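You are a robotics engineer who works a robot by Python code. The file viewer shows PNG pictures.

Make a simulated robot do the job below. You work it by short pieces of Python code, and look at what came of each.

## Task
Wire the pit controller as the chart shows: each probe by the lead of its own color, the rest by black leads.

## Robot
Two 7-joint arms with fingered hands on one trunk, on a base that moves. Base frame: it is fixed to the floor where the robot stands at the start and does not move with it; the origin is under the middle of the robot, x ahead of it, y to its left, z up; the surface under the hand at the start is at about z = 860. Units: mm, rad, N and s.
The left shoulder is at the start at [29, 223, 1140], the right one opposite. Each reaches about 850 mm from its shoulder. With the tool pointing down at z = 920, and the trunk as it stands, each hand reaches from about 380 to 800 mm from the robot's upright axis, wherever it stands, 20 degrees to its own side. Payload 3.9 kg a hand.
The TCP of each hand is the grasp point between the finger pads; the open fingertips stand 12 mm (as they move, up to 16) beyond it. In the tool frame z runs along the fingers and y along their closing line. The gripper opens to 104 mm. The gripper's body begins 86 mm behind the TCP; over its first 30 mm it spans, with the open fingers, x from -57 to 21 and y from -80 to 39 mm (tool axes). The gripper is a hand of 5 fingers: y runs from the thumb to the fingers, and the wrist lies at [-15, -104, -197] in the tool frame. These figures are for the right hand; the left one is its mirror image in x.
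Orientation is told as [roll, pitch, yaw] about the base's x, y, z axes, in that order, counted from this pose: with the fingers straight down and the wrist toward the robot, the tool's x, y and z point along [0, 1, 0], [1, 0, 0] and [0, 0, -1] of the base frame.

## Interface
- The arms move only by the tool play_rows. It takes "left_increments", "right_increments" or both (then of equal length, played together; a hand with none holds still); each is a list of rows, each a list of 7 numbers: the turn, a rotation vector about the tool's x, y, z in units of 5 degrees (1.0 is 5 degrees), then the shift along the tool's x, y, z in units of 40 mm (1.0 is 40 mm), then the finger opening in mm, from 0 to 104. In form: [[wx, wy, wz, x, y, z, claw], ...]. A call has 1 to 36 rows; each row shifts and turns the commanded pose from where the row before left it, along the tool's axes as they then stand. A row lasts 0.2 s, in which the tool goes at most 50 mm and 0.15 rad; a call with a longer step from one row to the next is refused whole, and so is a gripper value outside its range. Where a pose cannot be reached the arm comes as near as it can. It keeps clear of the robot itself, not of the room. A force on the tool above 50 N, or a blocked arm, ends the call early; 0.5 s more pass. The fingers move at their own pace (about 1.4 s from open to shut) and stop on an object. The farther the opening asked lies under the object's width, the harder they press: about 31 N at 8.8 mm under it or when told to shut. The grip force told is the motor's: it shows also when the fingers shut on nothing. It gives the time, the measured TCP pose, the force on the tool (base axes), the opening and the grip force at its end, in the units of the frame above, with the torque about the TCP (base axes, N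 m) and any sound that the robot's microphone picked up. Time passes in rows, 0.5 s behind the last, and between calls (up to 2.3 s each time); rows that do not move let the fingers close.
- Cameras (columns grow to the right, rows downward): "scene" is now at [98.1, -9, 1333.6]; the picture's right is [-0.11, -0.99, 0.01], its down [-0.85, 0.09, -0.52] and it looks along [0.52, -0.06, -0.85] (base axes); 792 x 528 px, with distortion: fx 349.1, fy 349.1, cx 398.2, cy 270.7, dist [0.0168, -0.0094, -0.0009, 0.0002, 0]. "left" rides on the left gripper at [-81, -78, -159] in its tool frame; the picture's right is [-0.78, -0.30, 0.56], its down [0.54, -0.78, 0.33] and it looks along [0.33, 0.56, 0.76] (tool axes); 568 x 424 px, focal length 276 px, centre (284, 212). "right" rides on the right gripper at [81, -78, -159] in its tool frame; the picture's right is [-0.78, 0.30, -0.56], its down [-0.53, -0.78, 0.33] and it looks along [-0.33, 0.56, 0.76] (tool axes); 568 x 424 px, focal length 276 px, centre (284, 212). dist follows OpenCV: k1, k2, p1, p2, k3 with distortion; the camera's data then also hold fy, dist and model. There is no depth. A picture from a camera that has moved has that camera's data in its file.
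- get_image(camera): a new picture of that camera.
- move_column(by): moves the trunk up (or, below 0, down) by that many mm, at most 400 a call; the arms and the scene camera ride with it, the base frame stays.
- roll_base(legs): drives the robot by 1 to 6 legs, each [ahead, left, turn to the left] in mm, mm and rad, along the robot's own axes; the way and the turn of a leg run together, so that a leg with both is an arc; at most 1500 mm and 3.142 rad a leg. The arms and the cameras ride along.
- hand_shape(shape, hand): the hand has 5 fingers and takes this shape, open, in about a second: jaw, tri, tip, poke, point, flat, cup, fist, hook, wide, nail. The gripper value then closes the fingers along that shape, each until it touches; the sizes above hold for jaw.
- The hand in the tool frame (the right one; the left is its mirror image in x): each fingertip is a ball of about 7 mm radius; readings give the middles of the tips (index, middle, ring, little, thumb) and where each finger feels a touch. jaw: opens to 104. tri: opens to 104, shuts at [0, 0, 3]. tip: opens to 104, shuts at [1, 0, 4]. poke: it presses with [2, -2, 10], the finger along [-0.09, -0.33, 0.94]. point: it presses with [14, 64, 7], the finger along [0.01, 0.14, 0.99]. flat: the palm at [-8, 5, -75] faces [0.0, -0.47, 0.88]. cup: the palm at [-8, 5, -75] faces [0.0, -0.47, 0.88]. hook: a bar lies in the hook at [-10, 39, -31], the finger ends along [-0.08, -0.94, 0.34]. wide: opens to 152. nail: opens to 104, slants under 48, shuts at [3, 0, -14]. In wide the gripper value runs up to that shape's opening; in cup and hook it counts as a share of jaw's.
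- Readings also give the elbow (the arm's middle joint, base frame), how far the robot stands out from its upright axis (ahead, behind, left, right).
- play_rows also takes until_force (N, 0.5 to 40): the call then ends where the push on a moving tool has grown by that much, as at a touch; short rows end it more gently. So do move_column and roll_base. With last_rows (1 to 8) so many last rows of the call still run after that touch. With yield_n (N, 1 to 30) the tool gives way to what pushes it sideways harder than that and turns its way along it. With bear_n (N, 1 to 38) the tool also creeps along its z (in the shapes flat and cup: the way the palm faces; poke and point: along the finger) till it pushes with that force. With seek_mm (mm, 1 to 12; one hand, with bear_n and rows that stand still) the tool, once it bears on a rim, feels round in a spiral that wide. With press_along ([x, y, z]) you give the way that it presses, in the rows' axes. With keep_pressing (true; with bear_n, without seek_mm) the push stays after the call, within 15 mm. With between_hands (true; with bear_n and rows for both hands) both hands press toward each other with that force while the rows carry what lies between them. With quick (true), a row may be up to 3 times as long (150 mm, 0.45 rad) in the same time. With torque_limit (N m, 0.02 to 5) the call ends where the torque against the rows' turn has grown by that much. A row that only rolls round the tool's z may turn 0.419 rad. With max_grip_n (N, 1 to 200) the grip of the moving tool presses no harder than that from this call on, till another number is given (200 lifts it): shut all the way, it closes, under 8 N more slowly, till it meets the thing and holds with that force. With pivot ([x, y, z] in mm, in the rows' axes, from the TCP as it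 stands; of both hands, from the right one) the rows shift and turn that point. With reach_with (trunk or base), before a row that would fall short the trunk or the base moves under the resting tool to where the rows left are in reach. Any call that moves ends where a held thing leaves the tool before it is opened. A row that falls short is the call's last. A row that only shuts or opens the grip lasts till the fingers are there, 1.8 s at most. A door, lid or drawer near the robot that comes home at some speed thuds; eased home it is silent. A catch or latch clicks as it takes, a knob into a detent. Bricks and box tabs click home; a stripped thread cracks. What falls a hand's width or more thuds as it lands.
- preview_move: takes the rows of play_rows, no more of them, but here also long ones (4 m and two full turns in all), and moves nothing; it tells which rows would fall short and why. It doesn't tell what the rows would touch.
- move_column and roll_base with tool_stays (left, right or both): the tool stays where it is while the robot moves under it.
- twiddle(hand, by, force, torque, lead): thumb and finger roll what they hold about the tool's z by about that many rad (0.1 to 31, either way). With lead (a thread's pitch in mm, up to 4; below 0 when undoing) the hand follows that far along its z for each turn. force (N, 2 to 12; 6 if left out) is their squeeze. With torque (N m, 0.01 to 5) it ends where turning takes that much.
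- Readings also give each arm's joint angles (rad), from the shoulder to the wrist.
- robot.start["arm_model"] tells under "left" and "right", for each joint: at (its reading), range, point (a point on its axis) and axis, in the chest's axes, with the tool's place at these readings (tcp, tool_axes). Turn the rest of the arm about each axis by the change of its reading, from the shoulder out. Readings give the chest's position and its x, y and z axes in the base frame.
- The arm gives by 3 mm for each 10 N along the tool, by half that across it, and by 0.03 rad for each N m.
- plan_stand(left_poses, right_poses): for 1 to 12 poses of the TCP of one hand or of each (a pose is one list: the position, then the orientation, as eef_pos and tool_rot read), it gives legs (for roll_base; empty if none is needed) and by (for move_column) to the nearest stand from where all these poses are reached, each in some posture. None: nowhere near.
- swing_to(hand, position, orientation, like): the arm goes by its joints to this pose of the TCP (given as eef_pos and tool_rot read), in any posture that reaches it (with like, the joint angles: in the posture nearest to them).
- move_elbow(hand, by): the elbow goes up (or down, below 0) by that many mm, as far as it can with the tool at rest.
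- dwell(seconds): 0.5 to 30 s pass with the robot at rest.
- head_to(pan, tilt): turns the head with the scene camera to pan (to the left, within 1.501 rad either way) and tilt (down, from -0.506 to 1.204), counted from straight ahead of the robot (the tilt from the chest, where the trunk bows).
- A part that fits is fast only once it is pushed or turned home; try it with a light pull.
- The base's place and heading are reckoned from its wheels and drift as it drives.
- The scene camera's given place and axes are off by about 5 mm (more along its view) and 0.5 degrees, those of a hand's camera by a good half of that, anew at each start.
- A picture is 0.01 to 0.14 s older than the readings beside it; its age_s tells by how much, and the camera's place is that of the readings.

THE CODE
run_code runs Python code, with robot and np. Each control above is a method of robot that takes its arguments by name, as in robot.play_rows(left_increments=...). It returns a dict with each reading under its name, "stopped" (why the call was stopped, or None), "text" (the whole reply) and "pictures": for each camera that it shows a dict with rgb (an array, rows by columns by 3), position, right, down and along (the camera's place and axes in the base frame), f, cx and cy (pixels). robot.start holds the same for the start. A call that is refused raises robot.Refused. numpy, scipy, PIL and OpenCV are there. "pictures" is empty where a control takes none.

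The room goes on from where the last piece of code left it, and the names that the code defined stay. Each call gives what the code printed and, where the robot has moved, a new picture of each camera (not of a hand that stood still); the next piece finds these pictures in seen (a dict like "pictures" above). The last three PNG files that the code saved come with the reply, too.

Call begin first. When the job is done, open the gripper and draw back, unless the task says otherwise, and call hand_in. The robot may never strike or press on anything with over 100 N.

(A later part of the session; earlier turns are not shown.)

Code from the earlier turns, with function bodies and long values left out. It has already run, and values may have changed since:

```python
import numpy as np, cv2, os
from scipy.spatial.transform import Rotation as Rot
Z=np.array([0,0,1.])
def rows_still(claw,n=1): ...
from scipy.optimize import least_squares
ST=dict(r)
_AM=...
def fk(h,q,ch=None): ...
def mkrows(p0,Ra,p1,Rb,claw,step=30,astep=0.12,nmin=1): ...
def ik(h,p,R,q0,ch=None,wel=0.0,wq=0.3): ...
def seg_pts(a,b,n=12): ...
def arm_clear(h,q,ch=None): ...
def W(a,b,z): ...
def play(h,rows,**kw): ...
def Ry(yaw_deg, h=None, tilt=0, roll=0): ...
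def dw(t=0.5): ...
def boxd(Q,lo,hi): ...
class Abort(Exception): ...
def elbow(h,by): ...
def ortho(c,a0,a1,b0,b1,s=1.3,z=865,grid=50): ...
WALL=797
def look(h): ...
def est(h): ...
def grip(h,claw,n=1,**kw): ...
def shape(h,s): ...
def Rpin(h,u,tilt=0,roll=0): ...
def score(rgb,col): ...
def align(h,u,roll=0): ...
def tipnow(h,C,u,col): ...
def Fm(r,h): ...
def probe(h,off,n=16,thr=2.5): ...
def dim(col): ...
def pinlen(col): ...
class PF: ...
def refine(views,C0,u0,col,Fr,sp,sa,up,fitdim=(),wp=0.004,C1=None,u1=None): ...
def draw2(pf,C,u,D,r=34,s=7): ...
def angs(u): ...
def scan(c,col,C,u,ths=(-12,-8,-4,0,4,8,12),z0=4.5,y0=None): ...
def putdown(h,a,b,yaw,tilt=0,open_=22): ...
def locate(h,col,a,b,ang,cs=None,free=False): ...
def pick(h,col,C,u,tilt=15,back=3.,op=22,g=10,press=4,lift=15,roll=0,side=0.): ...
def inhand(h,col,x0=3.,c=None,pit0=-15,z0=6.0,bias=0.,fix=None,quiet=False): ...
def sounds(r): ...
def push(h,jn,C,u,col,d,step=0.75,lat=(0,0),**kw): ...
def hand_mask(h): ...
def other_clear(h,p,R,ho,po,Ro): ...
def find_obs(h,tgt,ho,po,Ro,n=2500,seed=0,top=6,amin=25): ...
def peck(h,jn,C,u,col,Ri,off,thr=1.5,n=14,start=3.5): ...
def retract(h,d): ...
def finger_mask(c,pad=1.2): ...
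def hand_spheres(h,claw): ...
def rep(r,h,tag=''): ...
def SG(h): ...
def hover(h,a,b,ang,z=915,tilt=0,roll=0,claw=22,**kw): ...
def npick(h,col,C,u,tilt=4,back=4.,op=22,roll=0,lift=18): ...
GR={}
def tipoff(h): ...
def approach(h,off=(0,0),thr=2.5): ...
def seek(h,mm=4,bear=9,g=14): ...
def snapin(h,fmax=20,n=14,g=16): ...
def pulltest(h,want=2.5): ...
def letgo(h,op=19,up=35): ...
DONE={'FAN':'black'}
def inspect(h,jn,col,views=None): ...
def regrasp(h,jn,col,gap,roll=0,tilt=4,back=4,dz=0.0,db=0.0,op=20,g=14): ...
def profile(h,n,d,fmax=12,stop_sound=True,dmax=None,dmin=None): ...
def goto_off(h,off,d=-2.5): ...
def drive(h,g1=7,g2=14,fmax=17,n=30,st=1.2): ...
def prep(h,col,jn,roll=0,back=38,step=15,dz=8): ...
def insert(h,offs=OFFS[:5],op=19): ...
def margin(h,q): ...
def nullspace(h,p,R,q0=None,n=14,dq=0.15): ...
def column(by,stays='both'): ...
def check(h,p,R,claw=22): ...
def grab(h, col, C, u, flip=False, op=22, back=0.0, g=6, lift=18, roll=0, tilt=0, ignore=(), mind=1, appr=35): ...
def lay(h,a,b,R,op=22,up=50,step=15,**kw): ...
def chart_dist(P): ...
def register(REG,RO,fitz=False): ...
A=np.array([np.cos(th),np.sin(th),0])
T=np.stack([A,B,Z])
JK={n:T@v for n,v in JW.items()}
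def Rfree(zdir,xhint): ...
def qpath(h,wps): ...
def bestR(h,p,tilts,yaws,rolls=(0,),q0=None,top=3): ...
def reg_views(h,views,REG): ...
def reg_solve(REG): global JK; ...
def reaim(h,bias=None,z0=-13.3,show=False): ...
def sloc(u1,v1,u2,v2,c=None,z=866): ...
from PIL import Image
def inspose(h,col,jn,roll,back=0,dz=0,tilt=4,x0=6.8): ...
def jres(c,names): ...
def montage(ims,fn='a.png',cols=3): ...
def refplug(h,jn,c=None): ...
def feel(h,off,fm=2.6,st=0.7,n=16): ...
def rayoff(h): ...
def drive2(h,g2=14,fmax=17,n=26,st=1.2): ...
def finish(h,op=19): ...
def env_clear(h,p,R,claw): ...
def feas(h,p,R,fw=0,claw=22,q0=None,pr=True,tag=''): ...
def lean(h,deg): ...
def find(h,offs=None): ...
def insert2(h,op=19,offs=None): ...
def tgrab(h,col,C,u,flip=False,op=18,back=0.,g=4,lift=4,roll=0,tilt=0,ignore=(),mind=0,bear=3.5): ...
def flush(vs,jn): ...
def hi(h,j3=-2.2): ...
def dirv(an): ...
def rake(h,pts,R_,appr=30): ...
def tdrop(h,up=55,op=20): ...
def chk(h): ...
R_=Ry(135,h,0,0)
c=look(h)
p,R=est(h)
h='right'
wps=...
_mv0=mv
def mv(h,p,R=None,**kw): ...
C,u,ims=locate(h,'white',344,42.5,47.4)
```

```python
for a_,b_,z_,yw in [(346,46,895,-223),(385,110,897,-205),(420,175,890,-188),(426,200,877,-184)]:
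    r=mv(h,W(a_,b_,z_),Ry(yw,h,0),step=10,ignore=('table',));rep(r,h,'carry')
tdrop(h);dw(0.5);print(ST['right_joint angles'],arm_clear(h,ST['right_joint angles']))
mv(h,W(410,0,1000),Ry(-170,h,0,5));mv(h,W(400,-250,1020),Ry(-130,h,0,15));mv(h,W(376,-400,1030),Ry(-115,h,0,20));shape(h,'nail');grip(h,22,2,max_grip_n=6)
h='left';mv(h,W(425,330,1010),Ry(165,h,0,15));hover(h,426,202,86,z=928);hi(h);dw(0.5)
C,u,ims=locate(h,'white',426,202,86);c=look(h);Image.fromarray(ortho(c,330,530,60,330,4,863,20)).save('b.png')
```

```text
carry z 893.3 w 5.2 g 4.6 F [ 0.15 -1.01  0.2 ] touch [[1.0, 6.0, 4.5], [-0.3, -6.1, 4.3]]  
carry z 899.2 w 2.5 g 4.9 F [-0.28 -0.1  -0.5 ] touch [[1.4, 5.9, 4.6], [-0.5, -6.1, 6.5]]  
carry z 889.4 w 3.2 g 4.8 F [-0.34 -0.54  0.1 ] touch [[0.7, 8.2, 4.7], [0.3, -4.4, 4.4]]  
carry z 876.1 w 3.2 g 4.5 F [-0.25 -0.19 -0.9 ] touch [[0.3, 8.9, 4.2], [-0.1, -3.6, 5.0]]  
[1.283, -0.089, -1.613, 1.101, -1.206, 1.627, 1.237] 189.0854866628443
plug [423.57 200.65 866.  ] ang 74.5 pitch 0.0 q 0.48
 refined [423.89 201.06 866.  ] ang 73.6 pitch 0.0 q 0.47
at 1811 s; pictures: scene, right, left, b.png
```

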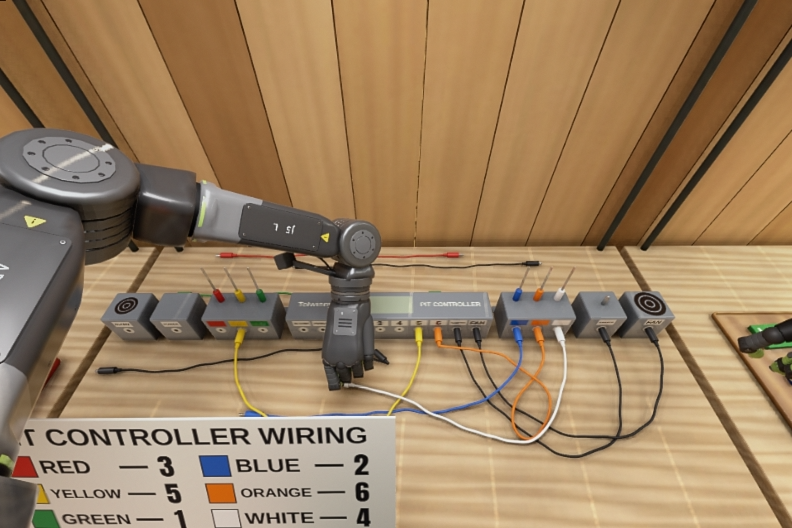

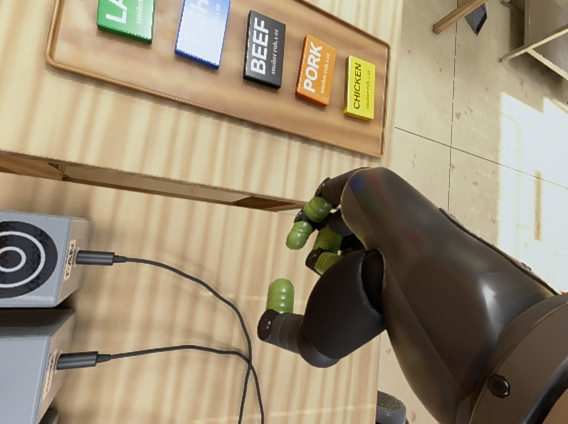

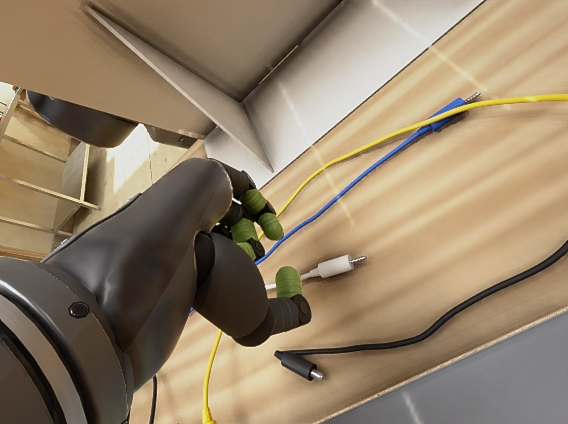

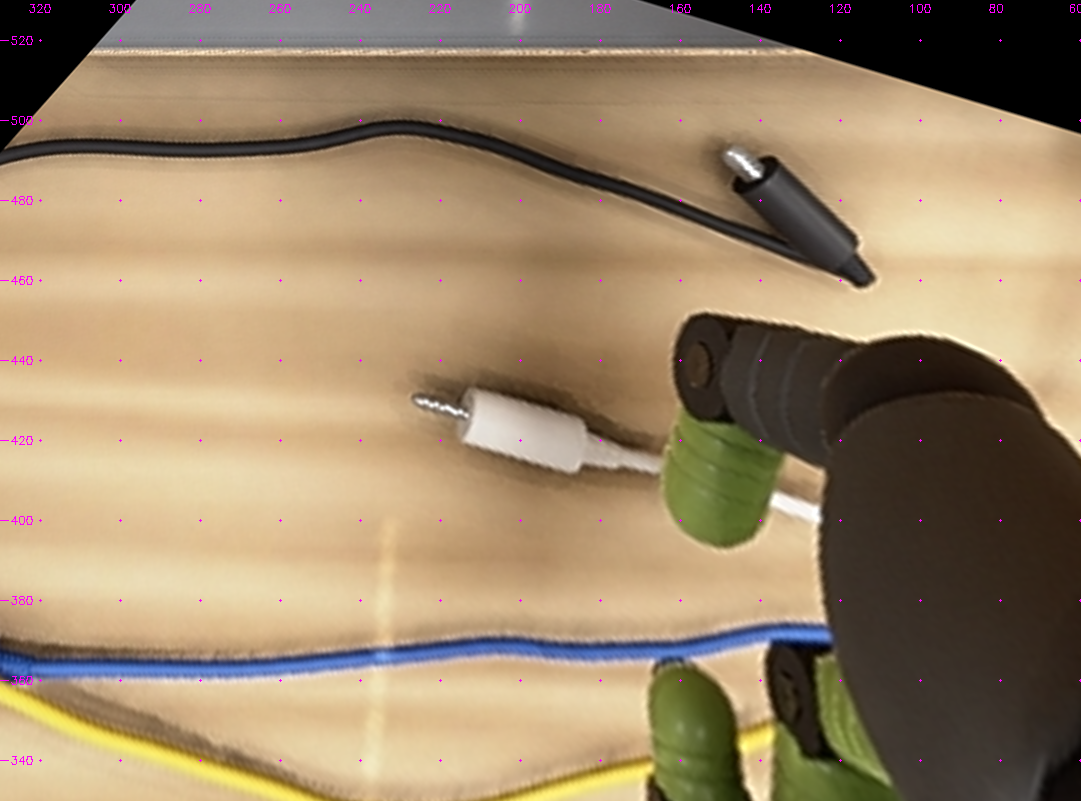

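```python
hover(h,424,201,74,z=912,mind=3);dw(0.5);c2=look(h)
C,u,ims=locate(h,'white',424,201,74,cs=[c,c2])
ims+=npick(h,'white',C,u,tilt=7,op=22)
wps=[(W(428,190,925),Ry(160,h,7,5)),(W(445,130,935),Ry(115,h,7,18)),(W(450,98,915),Ry(92,h,7,23))]
qpath(h,wps)
for P_,R_1 in wps: mv(h,P_,R_1,step=15);hi(h,-2.25)
im=prep(h,'white','c4',roll=23,back=34);print(ST['left_joint angles'],tipoff(h),arm_clear(h,ST['left_joint angles']));im2=refplug(h,'c5');montage(ims+[im,im2]);lean(h,2);chk(h)
```

```text
plug [423.56 200.99 866.  ] ang 74.4 pitch 0.0 q 0.50
 refined [423.82 201.09 866.  ] ang 73.6 pitch 0.0 q 0.50
touch z 852.1 w 22.8 g 0.0 F [-0.6   0.21  1.  ] touch [[2.0, -20.8, -6.9]] stopped in row 8 (left hand): the force on the tool changed  
shut z 852.0 w 9.1 g 6.1 F [-0.23  0.11  2.15] touch [[-4.2, 6.4, -11.2], [-2.2, -6.8, -14.3]]  
lift z 868.9 w 8.2 g 6.2 F [-0.17 -0.26 -0.24] touch [[-2.7, 4.5, -14.2], [-2.6, -7.0, -14.4]]  
axis z in tool at pick -12.6
inhand C [ -7.32  -0.68 -12.68] yaw -3.3 pitch -8.3 (raw -8.3) tip [-34.49  -2.28  -8.73] scan [0.63 0.6  0.57 0.55 0.58 0.63 0.68]
flat raw pitch -8.8 (true -7.0)
[428. 190. 925.] [ 1.56  0.23 -2.02  1.57 -1.18  1.53  0.95] e 0.0 margin 0.48 arm 122 wrist [ 496.  123. 1127.] elbow [ 421.  384. 1261.] {'table': 17}
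[445. 130. 935.] [ 1.64  0.12 -2.04  1.77 -1.53  1.45  0.52] e 0.0 margin 0.48 arm 145 wrist [ 423.   78. 1151.] elbow [ 425.  348. 1289.] {}
[450.  98. 915.] [ 1.62  0.1  -2.08  1.79 -1.71  1.33  0.22] e 0.0 margin 0.48 arm 134 wrist [ 409.   77. 1134.] elbow [ 425.  341. 1282.] {}
inhand C [ -9.    -1.29 -13.53] yaw -5.9 pitch -2.1 tip [-36.34  -4.1  -12.52] tries 2
[1.648, 0.038, -2.183, 1.758, -1.695, 1.213, 0.208] [-32.17  -0.87  12.01] 131.32072237607414
c5 offset [ 0.42 -0.24  0.  ] view [-0.03 -0.12 -0.99] q 0.69 axis [ 1.   -0.   -0.01]
{'table': 23, 'ctrl': 22, 'plugs': 4} q [ 1.59  0.04 -2.14  1.56 -1.56  1.25  0.06] err 0.0 margin 0.43 arm 147
{'table': 23, 'ctrl': 4, 'plugs': 4} q [ 1.58  0.04 -2.13  1.49 -1.54  1.26 -0.  ] err 0.0 margin 0.44 arm 146
at 1832 s; pictures: scene, left, a.png
```

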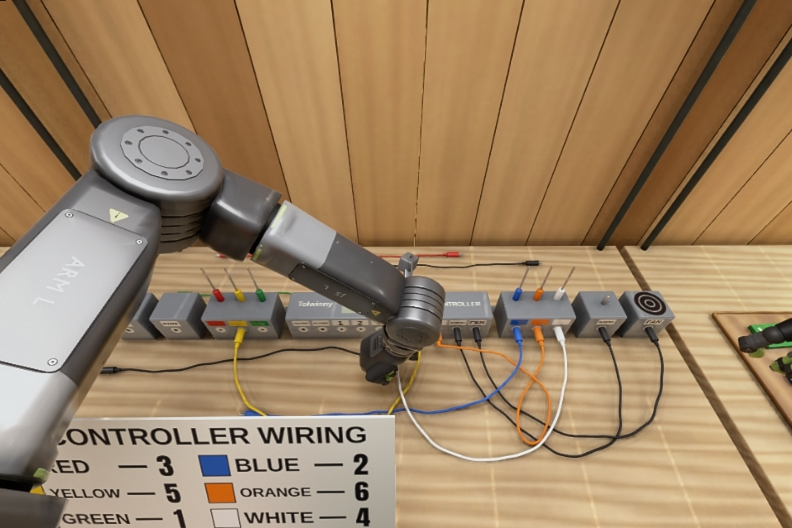

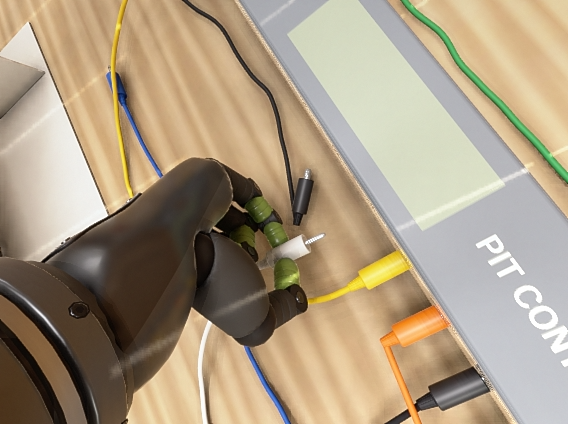

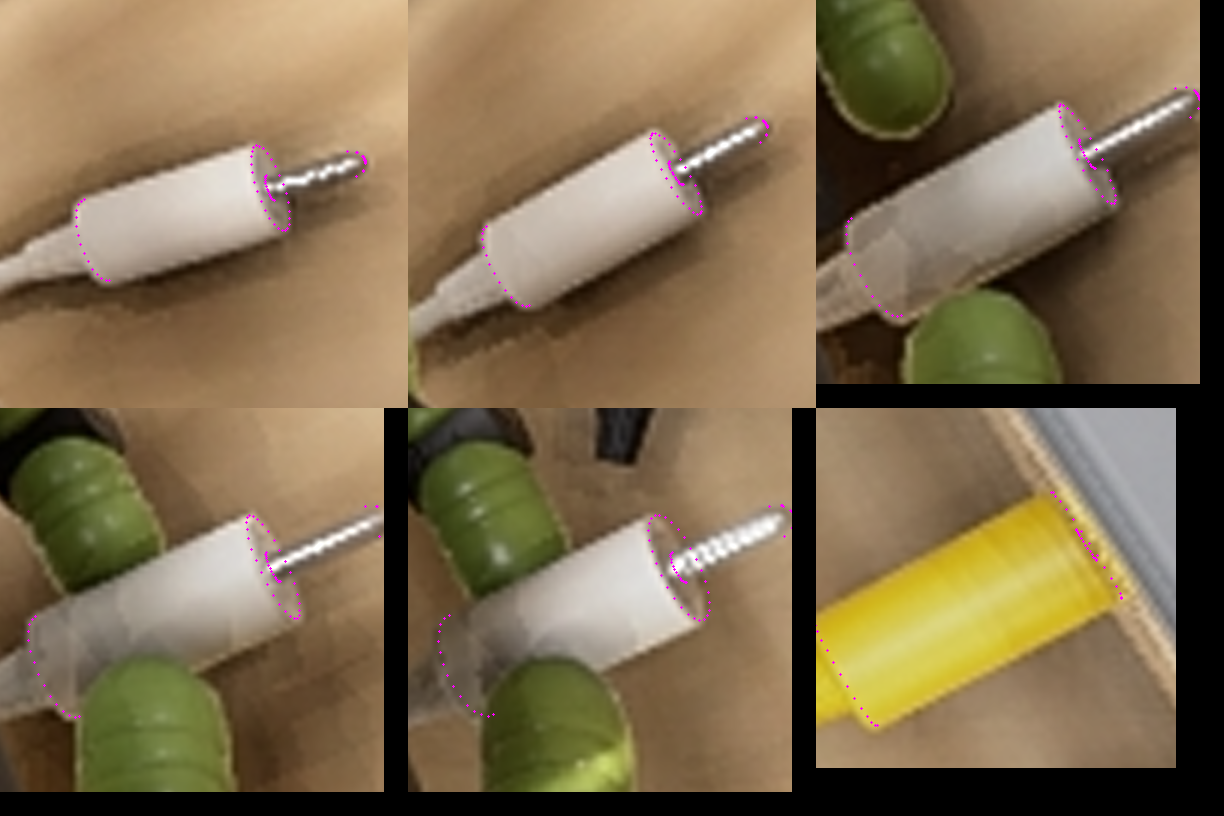

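```python
lean(h,1);ok=insert2(h,offs=[(1.2,0),(3.0,0),(-0.6,0),(1.2,1.6),(1.2,-1.6)])
if ok:
    p,R=est(h);mv(h,p+35*Z-10*A,R);mv(h,W(445,120,975),Ry(100,h,5,10));dw(0.5);c=look(h)
    montage(flush([c],'c4')+flush([c],'c5')+flush([c],'c6'))
```

```text
feel [-0.1  2.2] at [-0.3  1.5] -1.5:0.3 -1.1:0.0 0.2:-0.1 0.2:0.4 0.2:-0.2 1.6:0.4 1.6:0.3 2.2:0.5 3.5:1.1 3.8:1.3
snap 4.8:3.5(1.7,-1.1) 4.8:3.5 5.3:3.8 7.2:3.3 7.8:3.4 9.0:5.2 9.7:5.7(-1.0,0.5) 10.4:7.3 10.6:8.2 11.4:10.1 11.8:10.4 13.8:10.7(1.1,0.5) 14.1:9.3(1.2,1.4) | tip [14.1  -0.18  0.5 ] F [-9.27  1.15  1.35] w 5.5 5.6 ['heard: snap'] 
pull 14.4:-8.3 13.8:-5.9 13.5:-3.6 13.0:-0.0 12.5:4.0 | tip [12.5   0.48  1.73] F [ 3.98 -0.83  0.63] 
SEATED c4 (array([12.97,  0.36,  1.42]), array([-0.02, -1.66,  0.44]))
c4 front face at [-1.39  0.16  2.44] yaw 0.8 pitch -0.4 q 0.59
c5 front face at [-0.42  0.54 -0.1 ] yaw -0.1 pitch 1.2 q 0.63
c6 front face at [-0.3   0.5   0.32] yaw 0.1 pitch -0.5 q 0.57
at 1870 s; pictures: scene, left, a.png
```

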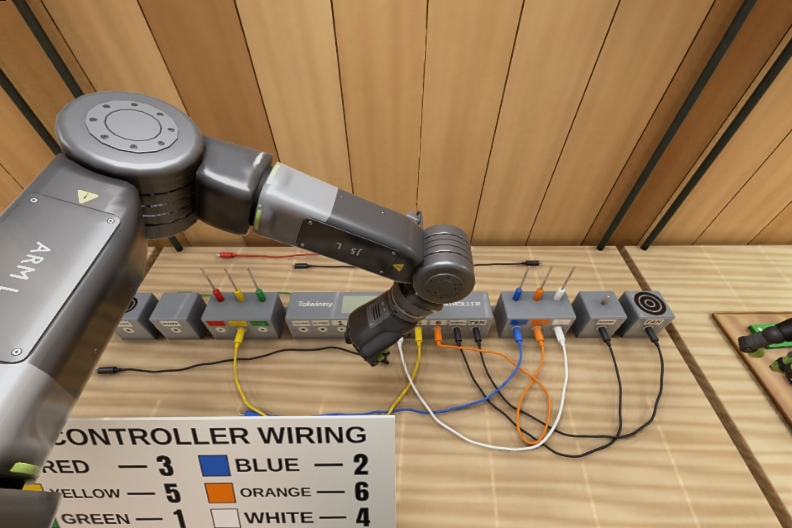

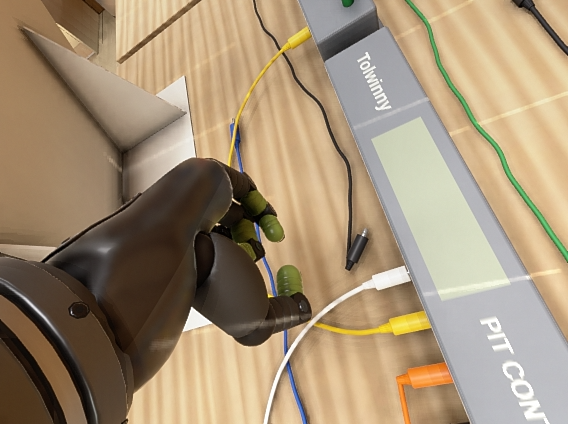

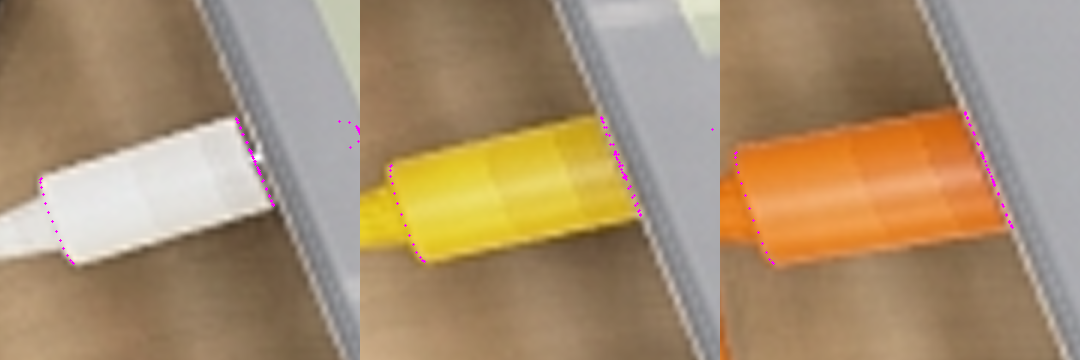

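```python
def gapview(h,jns,b,tilt=5,z=965):
    # camera nearly in the plane of the faces
    R_=Ry(90*(1 if h=='left' else -1),h,tilt,15);cam=R_@np.array([81*SG(h),-78,-159.]);p=W(JK[jns[0]][0]-4,b,z+165)-cam
    mv(h,p,R_);dw(0.5);c=look(h);ims=[]
    for jn in jns:
        a_,b_=JK[jn][:2];ims.append(ortho(c,a_-42,a_+8,b_-15,b_+15,10,900.3,0))
    return c,ims
c,ims0=gapview(h,['c4','c5','c6'],70,z=905)
regrasp(h,'c4','white',1.0,roll=23,tilt=7,g=14)
profile(h,12,1.0,fmax=14)
p,R=est(h);F=Fm(dw(0.5),h);play(h,mkrows(p,R,p+F[0]/2.2*A,R,0,step=1.5)+rows_still(0,1));rep(dw(0.5),h,'eased');letgo(h)
c,ims1=gapview(h,['c4','c5','c6'],70,z=905);montage(ims0+ims1,'a.png',3)
```

```text
regrasp z 885.1 w 6.2 g 13.8 F [-0.44 -0.08  0.09] touch [[-5.0, 3.6, -14.3], [-3.4, -8.0, -15.0]]  
[12.6   0.48 -1.07]
13.2:2.8(0.5,0.4) 13.4:3.2(1.7,-0.1) 13.2:5.1(0.9,0.2) 13.6:6.9(0.8,0.7) 13.4:8.0(1.4,0.1) 13.1:8.9(1.1,0.1) 13.7:10.8(0.9,1.2) 14.1:10.6(1.7,0.8) 14.7:12.9(1.8,0.4) 15.4:14.8(2.2,1.9) | tip [15.41 -0.82 -1.09]
eased z 884.7 w 6.3 g 13.7 F [-5.48  2.63  2.19] touch [[-5.8, 4.7, -14.4], [-3.9, -6.7, -15.3]]
at 1898 s; pictures: scene, left, a.png
```

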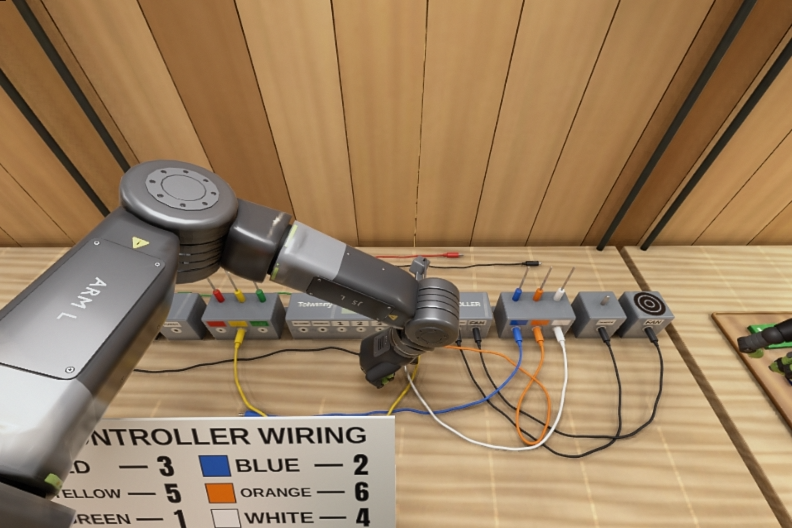

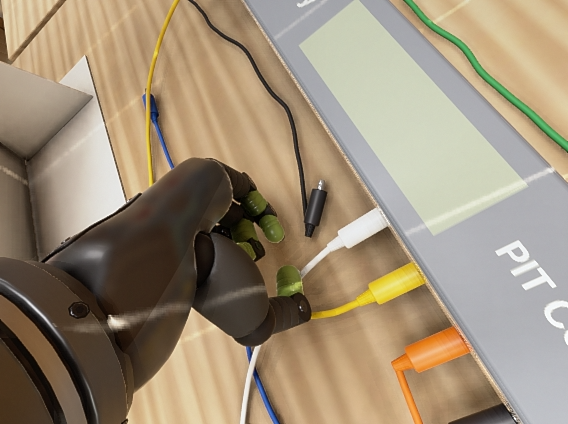

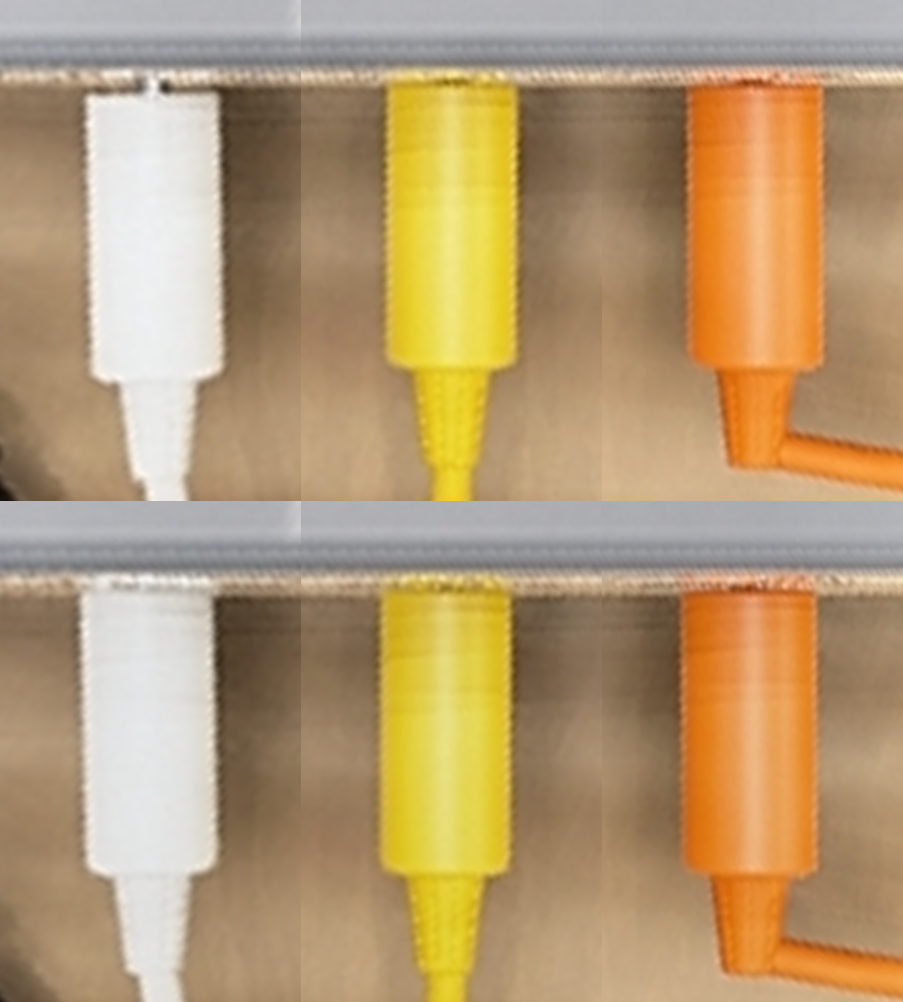

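```python
def ease(h):
    for k in range(4):
        F=Fm(play(h,rows_still(0,3)),h)
        if abs(F[0])<2: break
        p,R=est(h);play(h,mkrows(p,R,p+F[0]/2.0*A,R,0,step=1.5))
def finish(h,op=19):
    res=drive2(h)
    if res!='snap': print('NOT SEATED',res);return False
    profile(h,7,1.0,fmax=13,stop_sound=False)
    if not pulltest(h): print('PULL FAILED');return False
    letgo(h,op);DONE[GR[h]['jn']]=GR[h]['col'];print('SEATED',GR[h]['jn'],GR[h].get('seat'));return True
def gapview(h,jns,b,tilt=5,z=905,roll=15):
    R_=Ry(90*(1 if h=='left' else -1),h,tilt,roll);cam=R_@np.array([81*SG(h),-78,-159.]);p=W(JK[jns[0]][0]-4,b,z+165)-cam
    p0,R0=est(h)
    if np.linalg.norm(p-p0)>90: mv(h,p+45*Z,R_)
    mv(h,p,R_);dw(0.5);c=look(h);ims=[]
    for jn in jns:
        a_,b_=JK[jn][:2];im=Image.fromarray(ortho(c,a_-42,a_+8,b_-15,b_+15,8,900.3,0))
        from PIL import ImageDraw;ImageDraw.Draw(im).text((4,4),jn,fill=(255,0,255));ims.append(np.asarray(im))
    p0,R0=est(h);mv(h,p0+45*Z,R0)
    return c,ims
p,R=est(h);mv(h,p+50*Z,R)
c,ims=gapview('left',['yellow'],400,z=925,roll=20)
h='right'
for jns,b_ in [(['FAN','DAMPER'],-340),(['white','orange','blue'],-170),(['cFAN','cDAMPER'],-35)]:
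    try: c,i_=gapview(h,jns,b_,z=925);ims+=i_
    except Abort as e: print(jns,e)
montage(ims,'a.png',4)
```

```text
at 1917 s; pictures: scene, right, left, a.png
```

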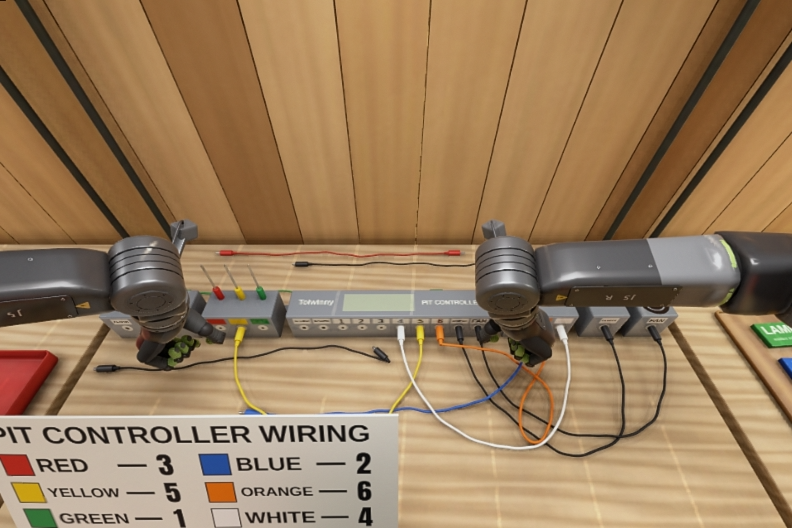

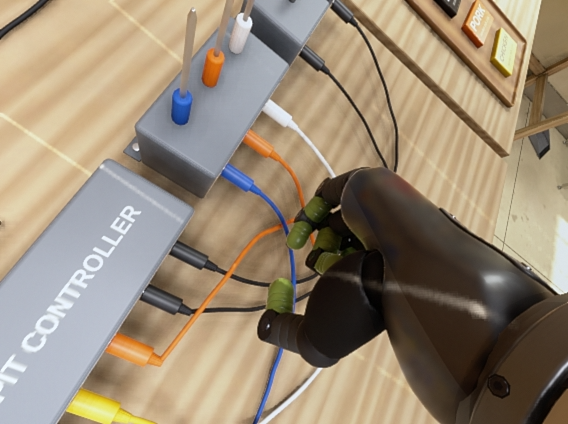

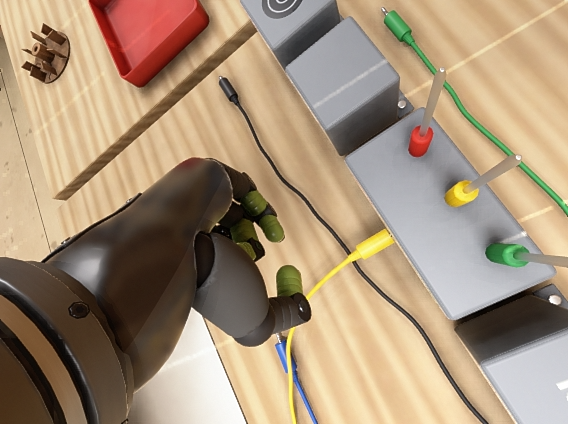

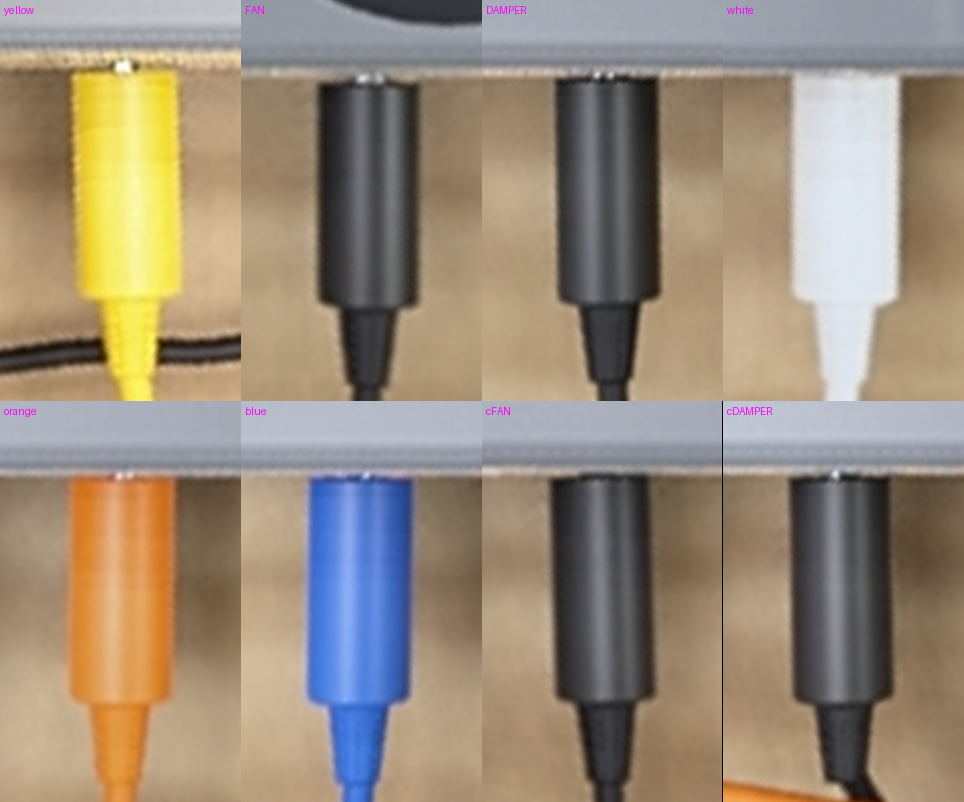

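```python
def home(h,jn,roll,tilt=7,gap=1.0):
    regrasp(h,jn,DONE[jn],gap,roll=roll,tilt=tilt,g=14,dz=0.8)
    profile(h,12,1.0,fmax=13,stop_sound=False);ease(h);letgo(h)
h='right';mv(h,W(430,-380,990),Ry(-90,h,5,10));home(h,'FAN',10);c,ims=gapview(h,['FAN','DAMPER'],-340,z=925)
mv(h,W(376,-400,1030),Ry(-115,h,0,20))
h='left';home(h,'yellow',23);hi(h);c,i_=gapview(h,['yellow'],400,z=925,roll=20);montage(ims+i_)
```

```text
regrasp z 885.5 w 6.5 g 14.0 F [-0.11 -0.29  0.02] touch [[3.4, 4.6, -13.0], [3.6, -8.3, -16.3]]  
[ 8.46 -0.43  0.01]
8.7:0.9(0.2,0.1) 9.2:2.9(0.6,-0.1) 9.3:3.1(0.9,-0.2) 9.6:4.7(0.3,0.4) 10.0:6.4(0.2,0.1) 10.4:7.9(0.6,0.7) 10.3:8.3(0.9,-0.1) 10.4:10.2(-0.1,0.8) 10.8:11.7(0.6,0.3) 10.9:13.1(0.0,0.4) | tip [10.89 -1.42 -1.19]
regrasp z 888.0 w 7.1 g 14.3 F [-0.39  0.49  0.02] touch [[-3.9, 4.8, -13.6], [-3.1, -6.7, -14.8]]  
[12.89  0.51  0.95]
13.6:2.7(-0.1,0.3) 14.1:4.4(0.6,-0.0) 14.0:5.1(0.6,-0.1) 13.7:6.5(0.9,0.6) 14.2:7.9(1.1,0.2) 15.1:8.7(1.7,-0.3) 15.6:9.6(1.2,0.7) 15.8:11.4(1.5,1.7) 16.0:13.0(2.1,2.4) 15.8:13.5(1.6,2.0) | tip [15.77 -0.1  -0.35]
at 1980 s; pictures: scene, right, a.png
```

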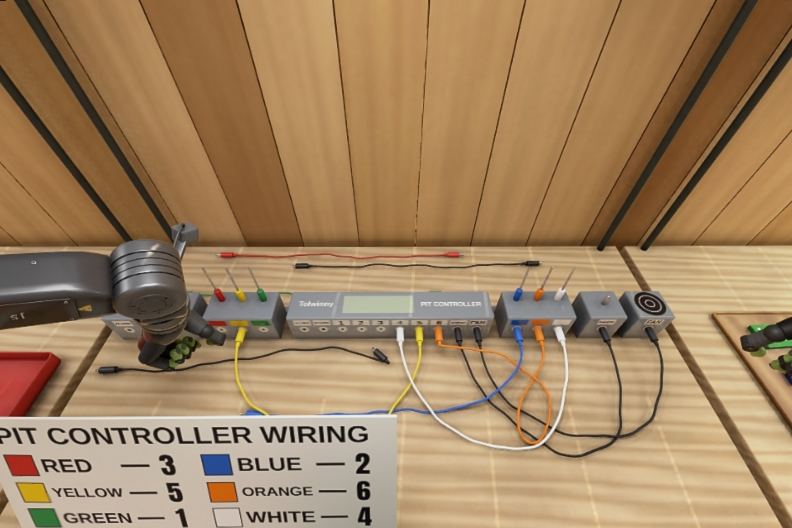

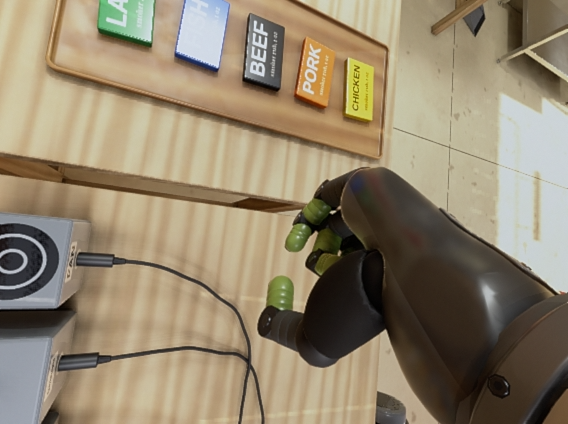

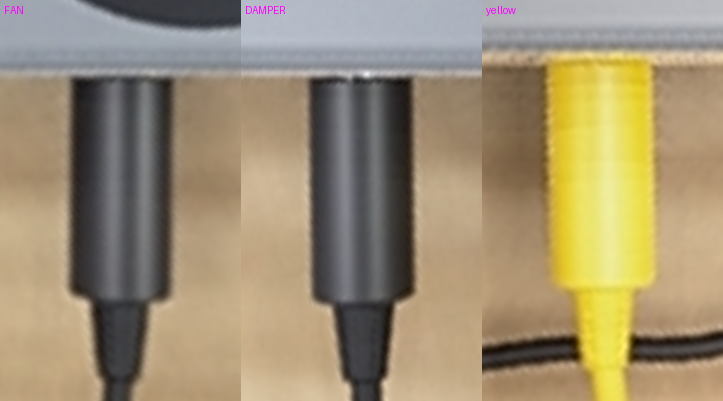

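```python
def arm_probe(h,q):
    p,R,pts=fk(h,q);P=np.vstack([seg_pts(pts[3],pts[5]),seg_pts(pts[5],pts[6],4)])@T.T
    return min(boxd(P,[557,355,850],[565,443,1030]).min(),boxd(P,[557,-215,850],[565,-127,1030]).min(),boxd(P,[516,-421,850],[588,650,935]).min())
def scanq(h,p,R,claw=18,tag=''):
    m=_AM[h];out=[];q=np.array([1.4,0.6,-2.0,0.9,-1.8,0.5,-2.4])
    for j3 in np.arange(-2.5,-0.9,0.2):
        def f(x):
            pp,RR,pts=fk(h,x);return np.r_[pp-p,300*Rot.from_matrix(RR.T@R).as_rotvec(),100*(x[2]-j3)]
        s=least_squares(f,q,max_nfev=60)
        if np.linalg.norm(s.fun)<1: q=s.x;out.append((round(margin(h,q),2),round(arm_clear(h,q)),round(arm_probe(h,q)),q.round(2).tolist()))
    print(tag,{k:round(v) for k,v in env_clear(h,p,R,claw).items() if v<25 and k!='table'})
    for o in out[::2]: print('    ',o)
print(WALL)
scanq(h,W(745,520,856),Ry(0,h,0,-10),16,'rake')
scanq(h,W(700,520,853),Ry(0,h,0,0),22,'pick')
scanq(h,W(700,510,853),Ry(25,h,0,0),22,'pick25')
mv(h,W(500,560,1060),Ry(60,h,0,10));dw(0.5);c=look(h);Image.fromarray(ortho(c,580,820,300,700,3,863,20)).save('b.png')
```

```text
797
rake {'wall': 5}
     (np.float64(-1.23), 112, 85, [1.43, 0.59, -2.5, 0.75, 0.26, 0.07, -4.23])
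     (np.float64(-0.05), 92, 85, [1.31, 0.67, -2.1, 0.75, -1.25, 0.14, -3.05])
     (np.float64(0.03), 68, 85, [1.17, 0.71, -1.7, 0.75, -1.63, 0.27, -2.97])
     (np.float64(-0.04), 41, 85, [1.02, 0.7, -1.3, 0.75, -1.87, 0.39, -3.04])
pick {'prL': 15}
     (np.float64(-0.11), 129, 82, [1.52, 0.66, -2.5, 0.91, -0.91, 0.19, -3.11])
     (np.float64(0.13), 105, 82, [1.37, 0.76, -2.1, 0.91, -1.44, 0.33, -2.87])
     (np.float64(0.13), 74, 82, [1.2, 0.8, -1.7, 0.91, -1.71, 0.47, -2.88])
     (np.float64(0.06), 41, 82, [1.02, 0.79, -1.3, 0.91, -1.92, 0.6, -2.94])
pick25 {'prL': -8}
     (np.float64(0.07), 136, 54, [1.55, 0.6, -2.5, 1.02, -1.95, 0.43, -1.68])
     (np.float64(0.47), 109, 54, [1.4, 0.71, -2.1, 1.02, -2.11, 0.59, -1.84])
     (np.float64(0.6), 76, 54, [1.21, 0.76, -1.7, 1.02, -2.26, 0.72, -1.99])
     (np.float64(0.45), 39, 52, [1.02, 0.75, -1.3, 1.02, -2.42, 0.83, -2.14])
at 1982 s; pictures: scene, left, b.png
```

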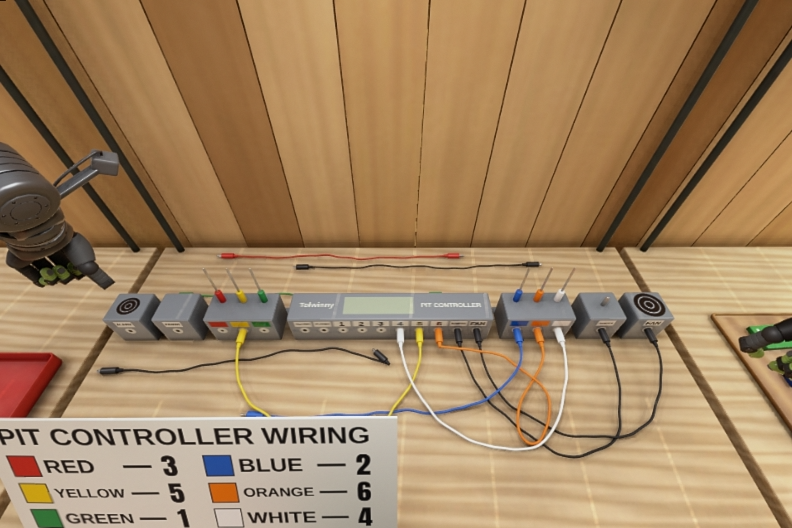

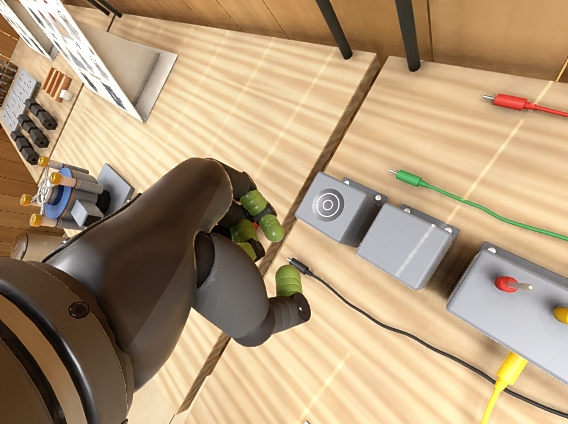

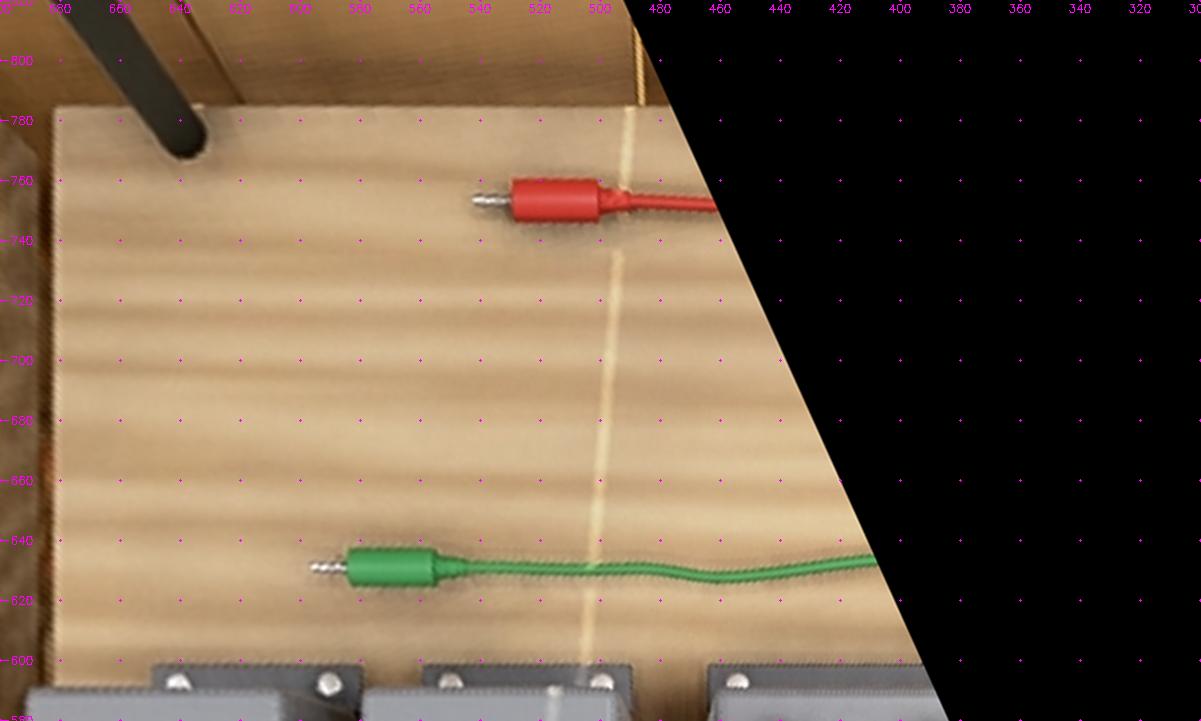

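```python
cL=c
mv('left',W(440,560,1050),Ry(140,'left',0,25))
h='right'
scanq(h,W(753,-35,874),Ry(0,h,0,-10),18,'tip');scanq(h,W(660,-50,853),Ry(0,h,0,0),22,'pick')
wps=[(W(450,-200,1080),Ry(-70,h,0,15)),(W(560,-20,1060),Ry(-25,h,0,0)),(W(680,-10,985),Ry(0,h,0,-8))]
qpath(h,wps)
```

```text
tip {'wall': -4}
     (np.float64(0.07), 278, 81, [1.53, 0.16, -2.5, 0.96, -2.32, 0.4, -1.38])
     (np.float64(0.45), 285, 72, [1.39, 0.28, -2.1, 0.96, -2.41, 0.54, -1.69])
     (np.float64(0.32), 285, 62, [1.22, 0.33, -1.7, 0.96, -2.54, 0.66, -1.94])
     (np.float64(0.17), 278, 54, [1.04, 0.32, -1.3, 0.96, -2.69, 0.75, -2.19])
pick {'ctrl': 13, 'prR': 3}
     (np.float64(0.07), 302, 62, [1.61, 0.3, -2.5, 1.33, -2.33, 0.51, -1.35])
     (np.float64(0.47), 309, 60, [1.42, 0.46, -2.1, 1.33, -2.38, 0.7, -1.68])
     (np.float64(0.38), 309, 57, [1.19, 0.52, -1.7, 1.33, -2.48, 0.85, -1.93])
     (np.float64(0.26), 304, 56, [0.96, 0.51, -1.3, 1.33, -2.61, 0.98, -2.16])
[ 450. -200. 1080.] [ 1.64  1.13 -1.58  2.16 -1.83  1.83 -0.95] e 0.0 margin 0.18 arm 327 wrist [ 419. -158. 1298.] elbow [ 241. -404. 1288.] {}
[ 560.  -20. 1060.] [ 1.62  0.57 -1.7   1.94 -2.19  1.61 -1.34] e 0.0 margin 0.20 arm 243 wrist [ 459.   11. 1257.] elbow [ 372. -278. 1291.] {}
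[680. -10. 985.] [ 1.49  0.52 -1.81  1.53 -2.43  0.99 -1.76] e 0.0 margin 0.43 arm 249 wrist [ 549.  -25. 1166.] elbow [ 380. -262. 1251.] {}
at 1985 s; pictures: scene, left
```

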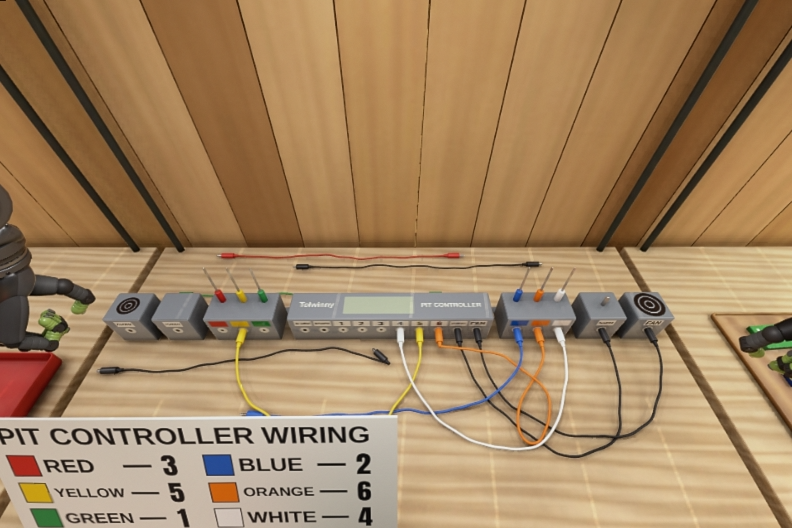

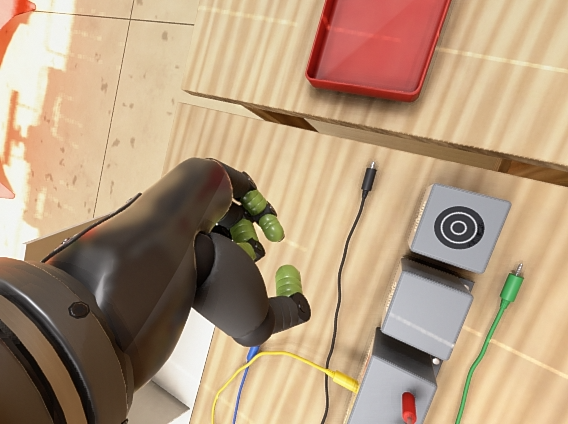

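```python
_mv1=mv
def mv(h,p,R=None,minprobe=62,**kw):
    p0,Ra=est(h);Rb=Ra if R is None else R;q=np.array(ST[h+'_joint angles']);m0=arm_probe(h,q)
    if np.linalg.norm(np.array(p)-p0)>15 or Rot.from_matrix(Ra.T@Rb).magnitude()>0.1:
        rv=Rot.from_matrix(Ra.T@Rb).as_rotvec();m=1e9
        for t in (0.33,0.66,1.0):
            q,e=ik(h,p0+(np.array(p)-p0)*t,Ra@Rot.from_rotvec(rv*t).as_matrix(),q,wq=2);m=min(m,arm_probe(h,q))
        if m<minprobe and m<m0-1: raise Abort('forearm near probes %.0f'%m)
    return _mv1(h,p,R,**kw)
scanq(h,W(753,-35,874),Ry(0,h,-18,-10),18,'tip');scanq(h,W(660,-40,853),Ry(0,h,-14,0),22,'pick')
VS=[]
for P_,R_1 in [(W(450,-200,1080),Ry(-70,h,0,15)),(W(560,-60,1060),Ry(-15,h,0,0)),(W(640,40,1000),Ry(0,h,-10,-8)),(W(690,-30,960),Ry(0,h,-15,-8))]:
    mv(h,P_,R_1);hi(h);dw(0.5);VS.append(look(h));print(ST['right_joint angles'],round(arm_probe(h,np.array(ST['right_joint angles']))))
montage([ortho(c,590,900,-200,200,2,860,20) for c in VS[1:]],'a.png',2)
```

```text
tip {'wall': -4}
     (np.float64(0.07), 255, 102, [1.5, 0.03, -2.5, 0.88, -2.21, 0.66, -1.66])
     (np.float64(0.42), 263, 102, [1.37, 0.15, -2.1, 0.88, -2.45, 0.8, -1.85])
     (np.float64(0.18), 262, 94, [1.21, 0.2, -1.7, 0.88, -2.68, 0.9, -2.05])
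     (np.float64(-0.06), 253, 89, [1.04, 0.19, -1.3, 0.88, -2.92, 0.96, -2.26])
pick {'ctrl': 13}
     (np.float64(0.07), 280, 70, [1.6, 0.15, -2.5, 1.27, -2.21, 0.75, -1.51])
     (np.float64(0.47), 287, 70, [1.41, 0.32, -2.1, 1.27, -2.39, 0.95, -1.75])
     (np.float64(0.28), 287, 70, [1.19, 0.39, -1.7, 1.27, -2.58, 1.1, -1.97])
     (np.float64(0.07), 281, 70, [0.95, 0.37, -1.3, 1.27, -2.79, 1.2, -2.2])
[2.152, 1.061, -2.201, 2.162, -1.707, 1.569, -0.899] 252
[1.958, 0.672, -2.105, 2.011, -2.098, 1.21, -1.414] 210
[1.768, 0.274, -2.152, 1.646, -2.313, 1.115, -1.491] 209
[1.688, 0.312, -2.231, 1.436, -2.351, 0.962, -1.642] 144
at 1996 s; pictures: scene, right, a.png
```

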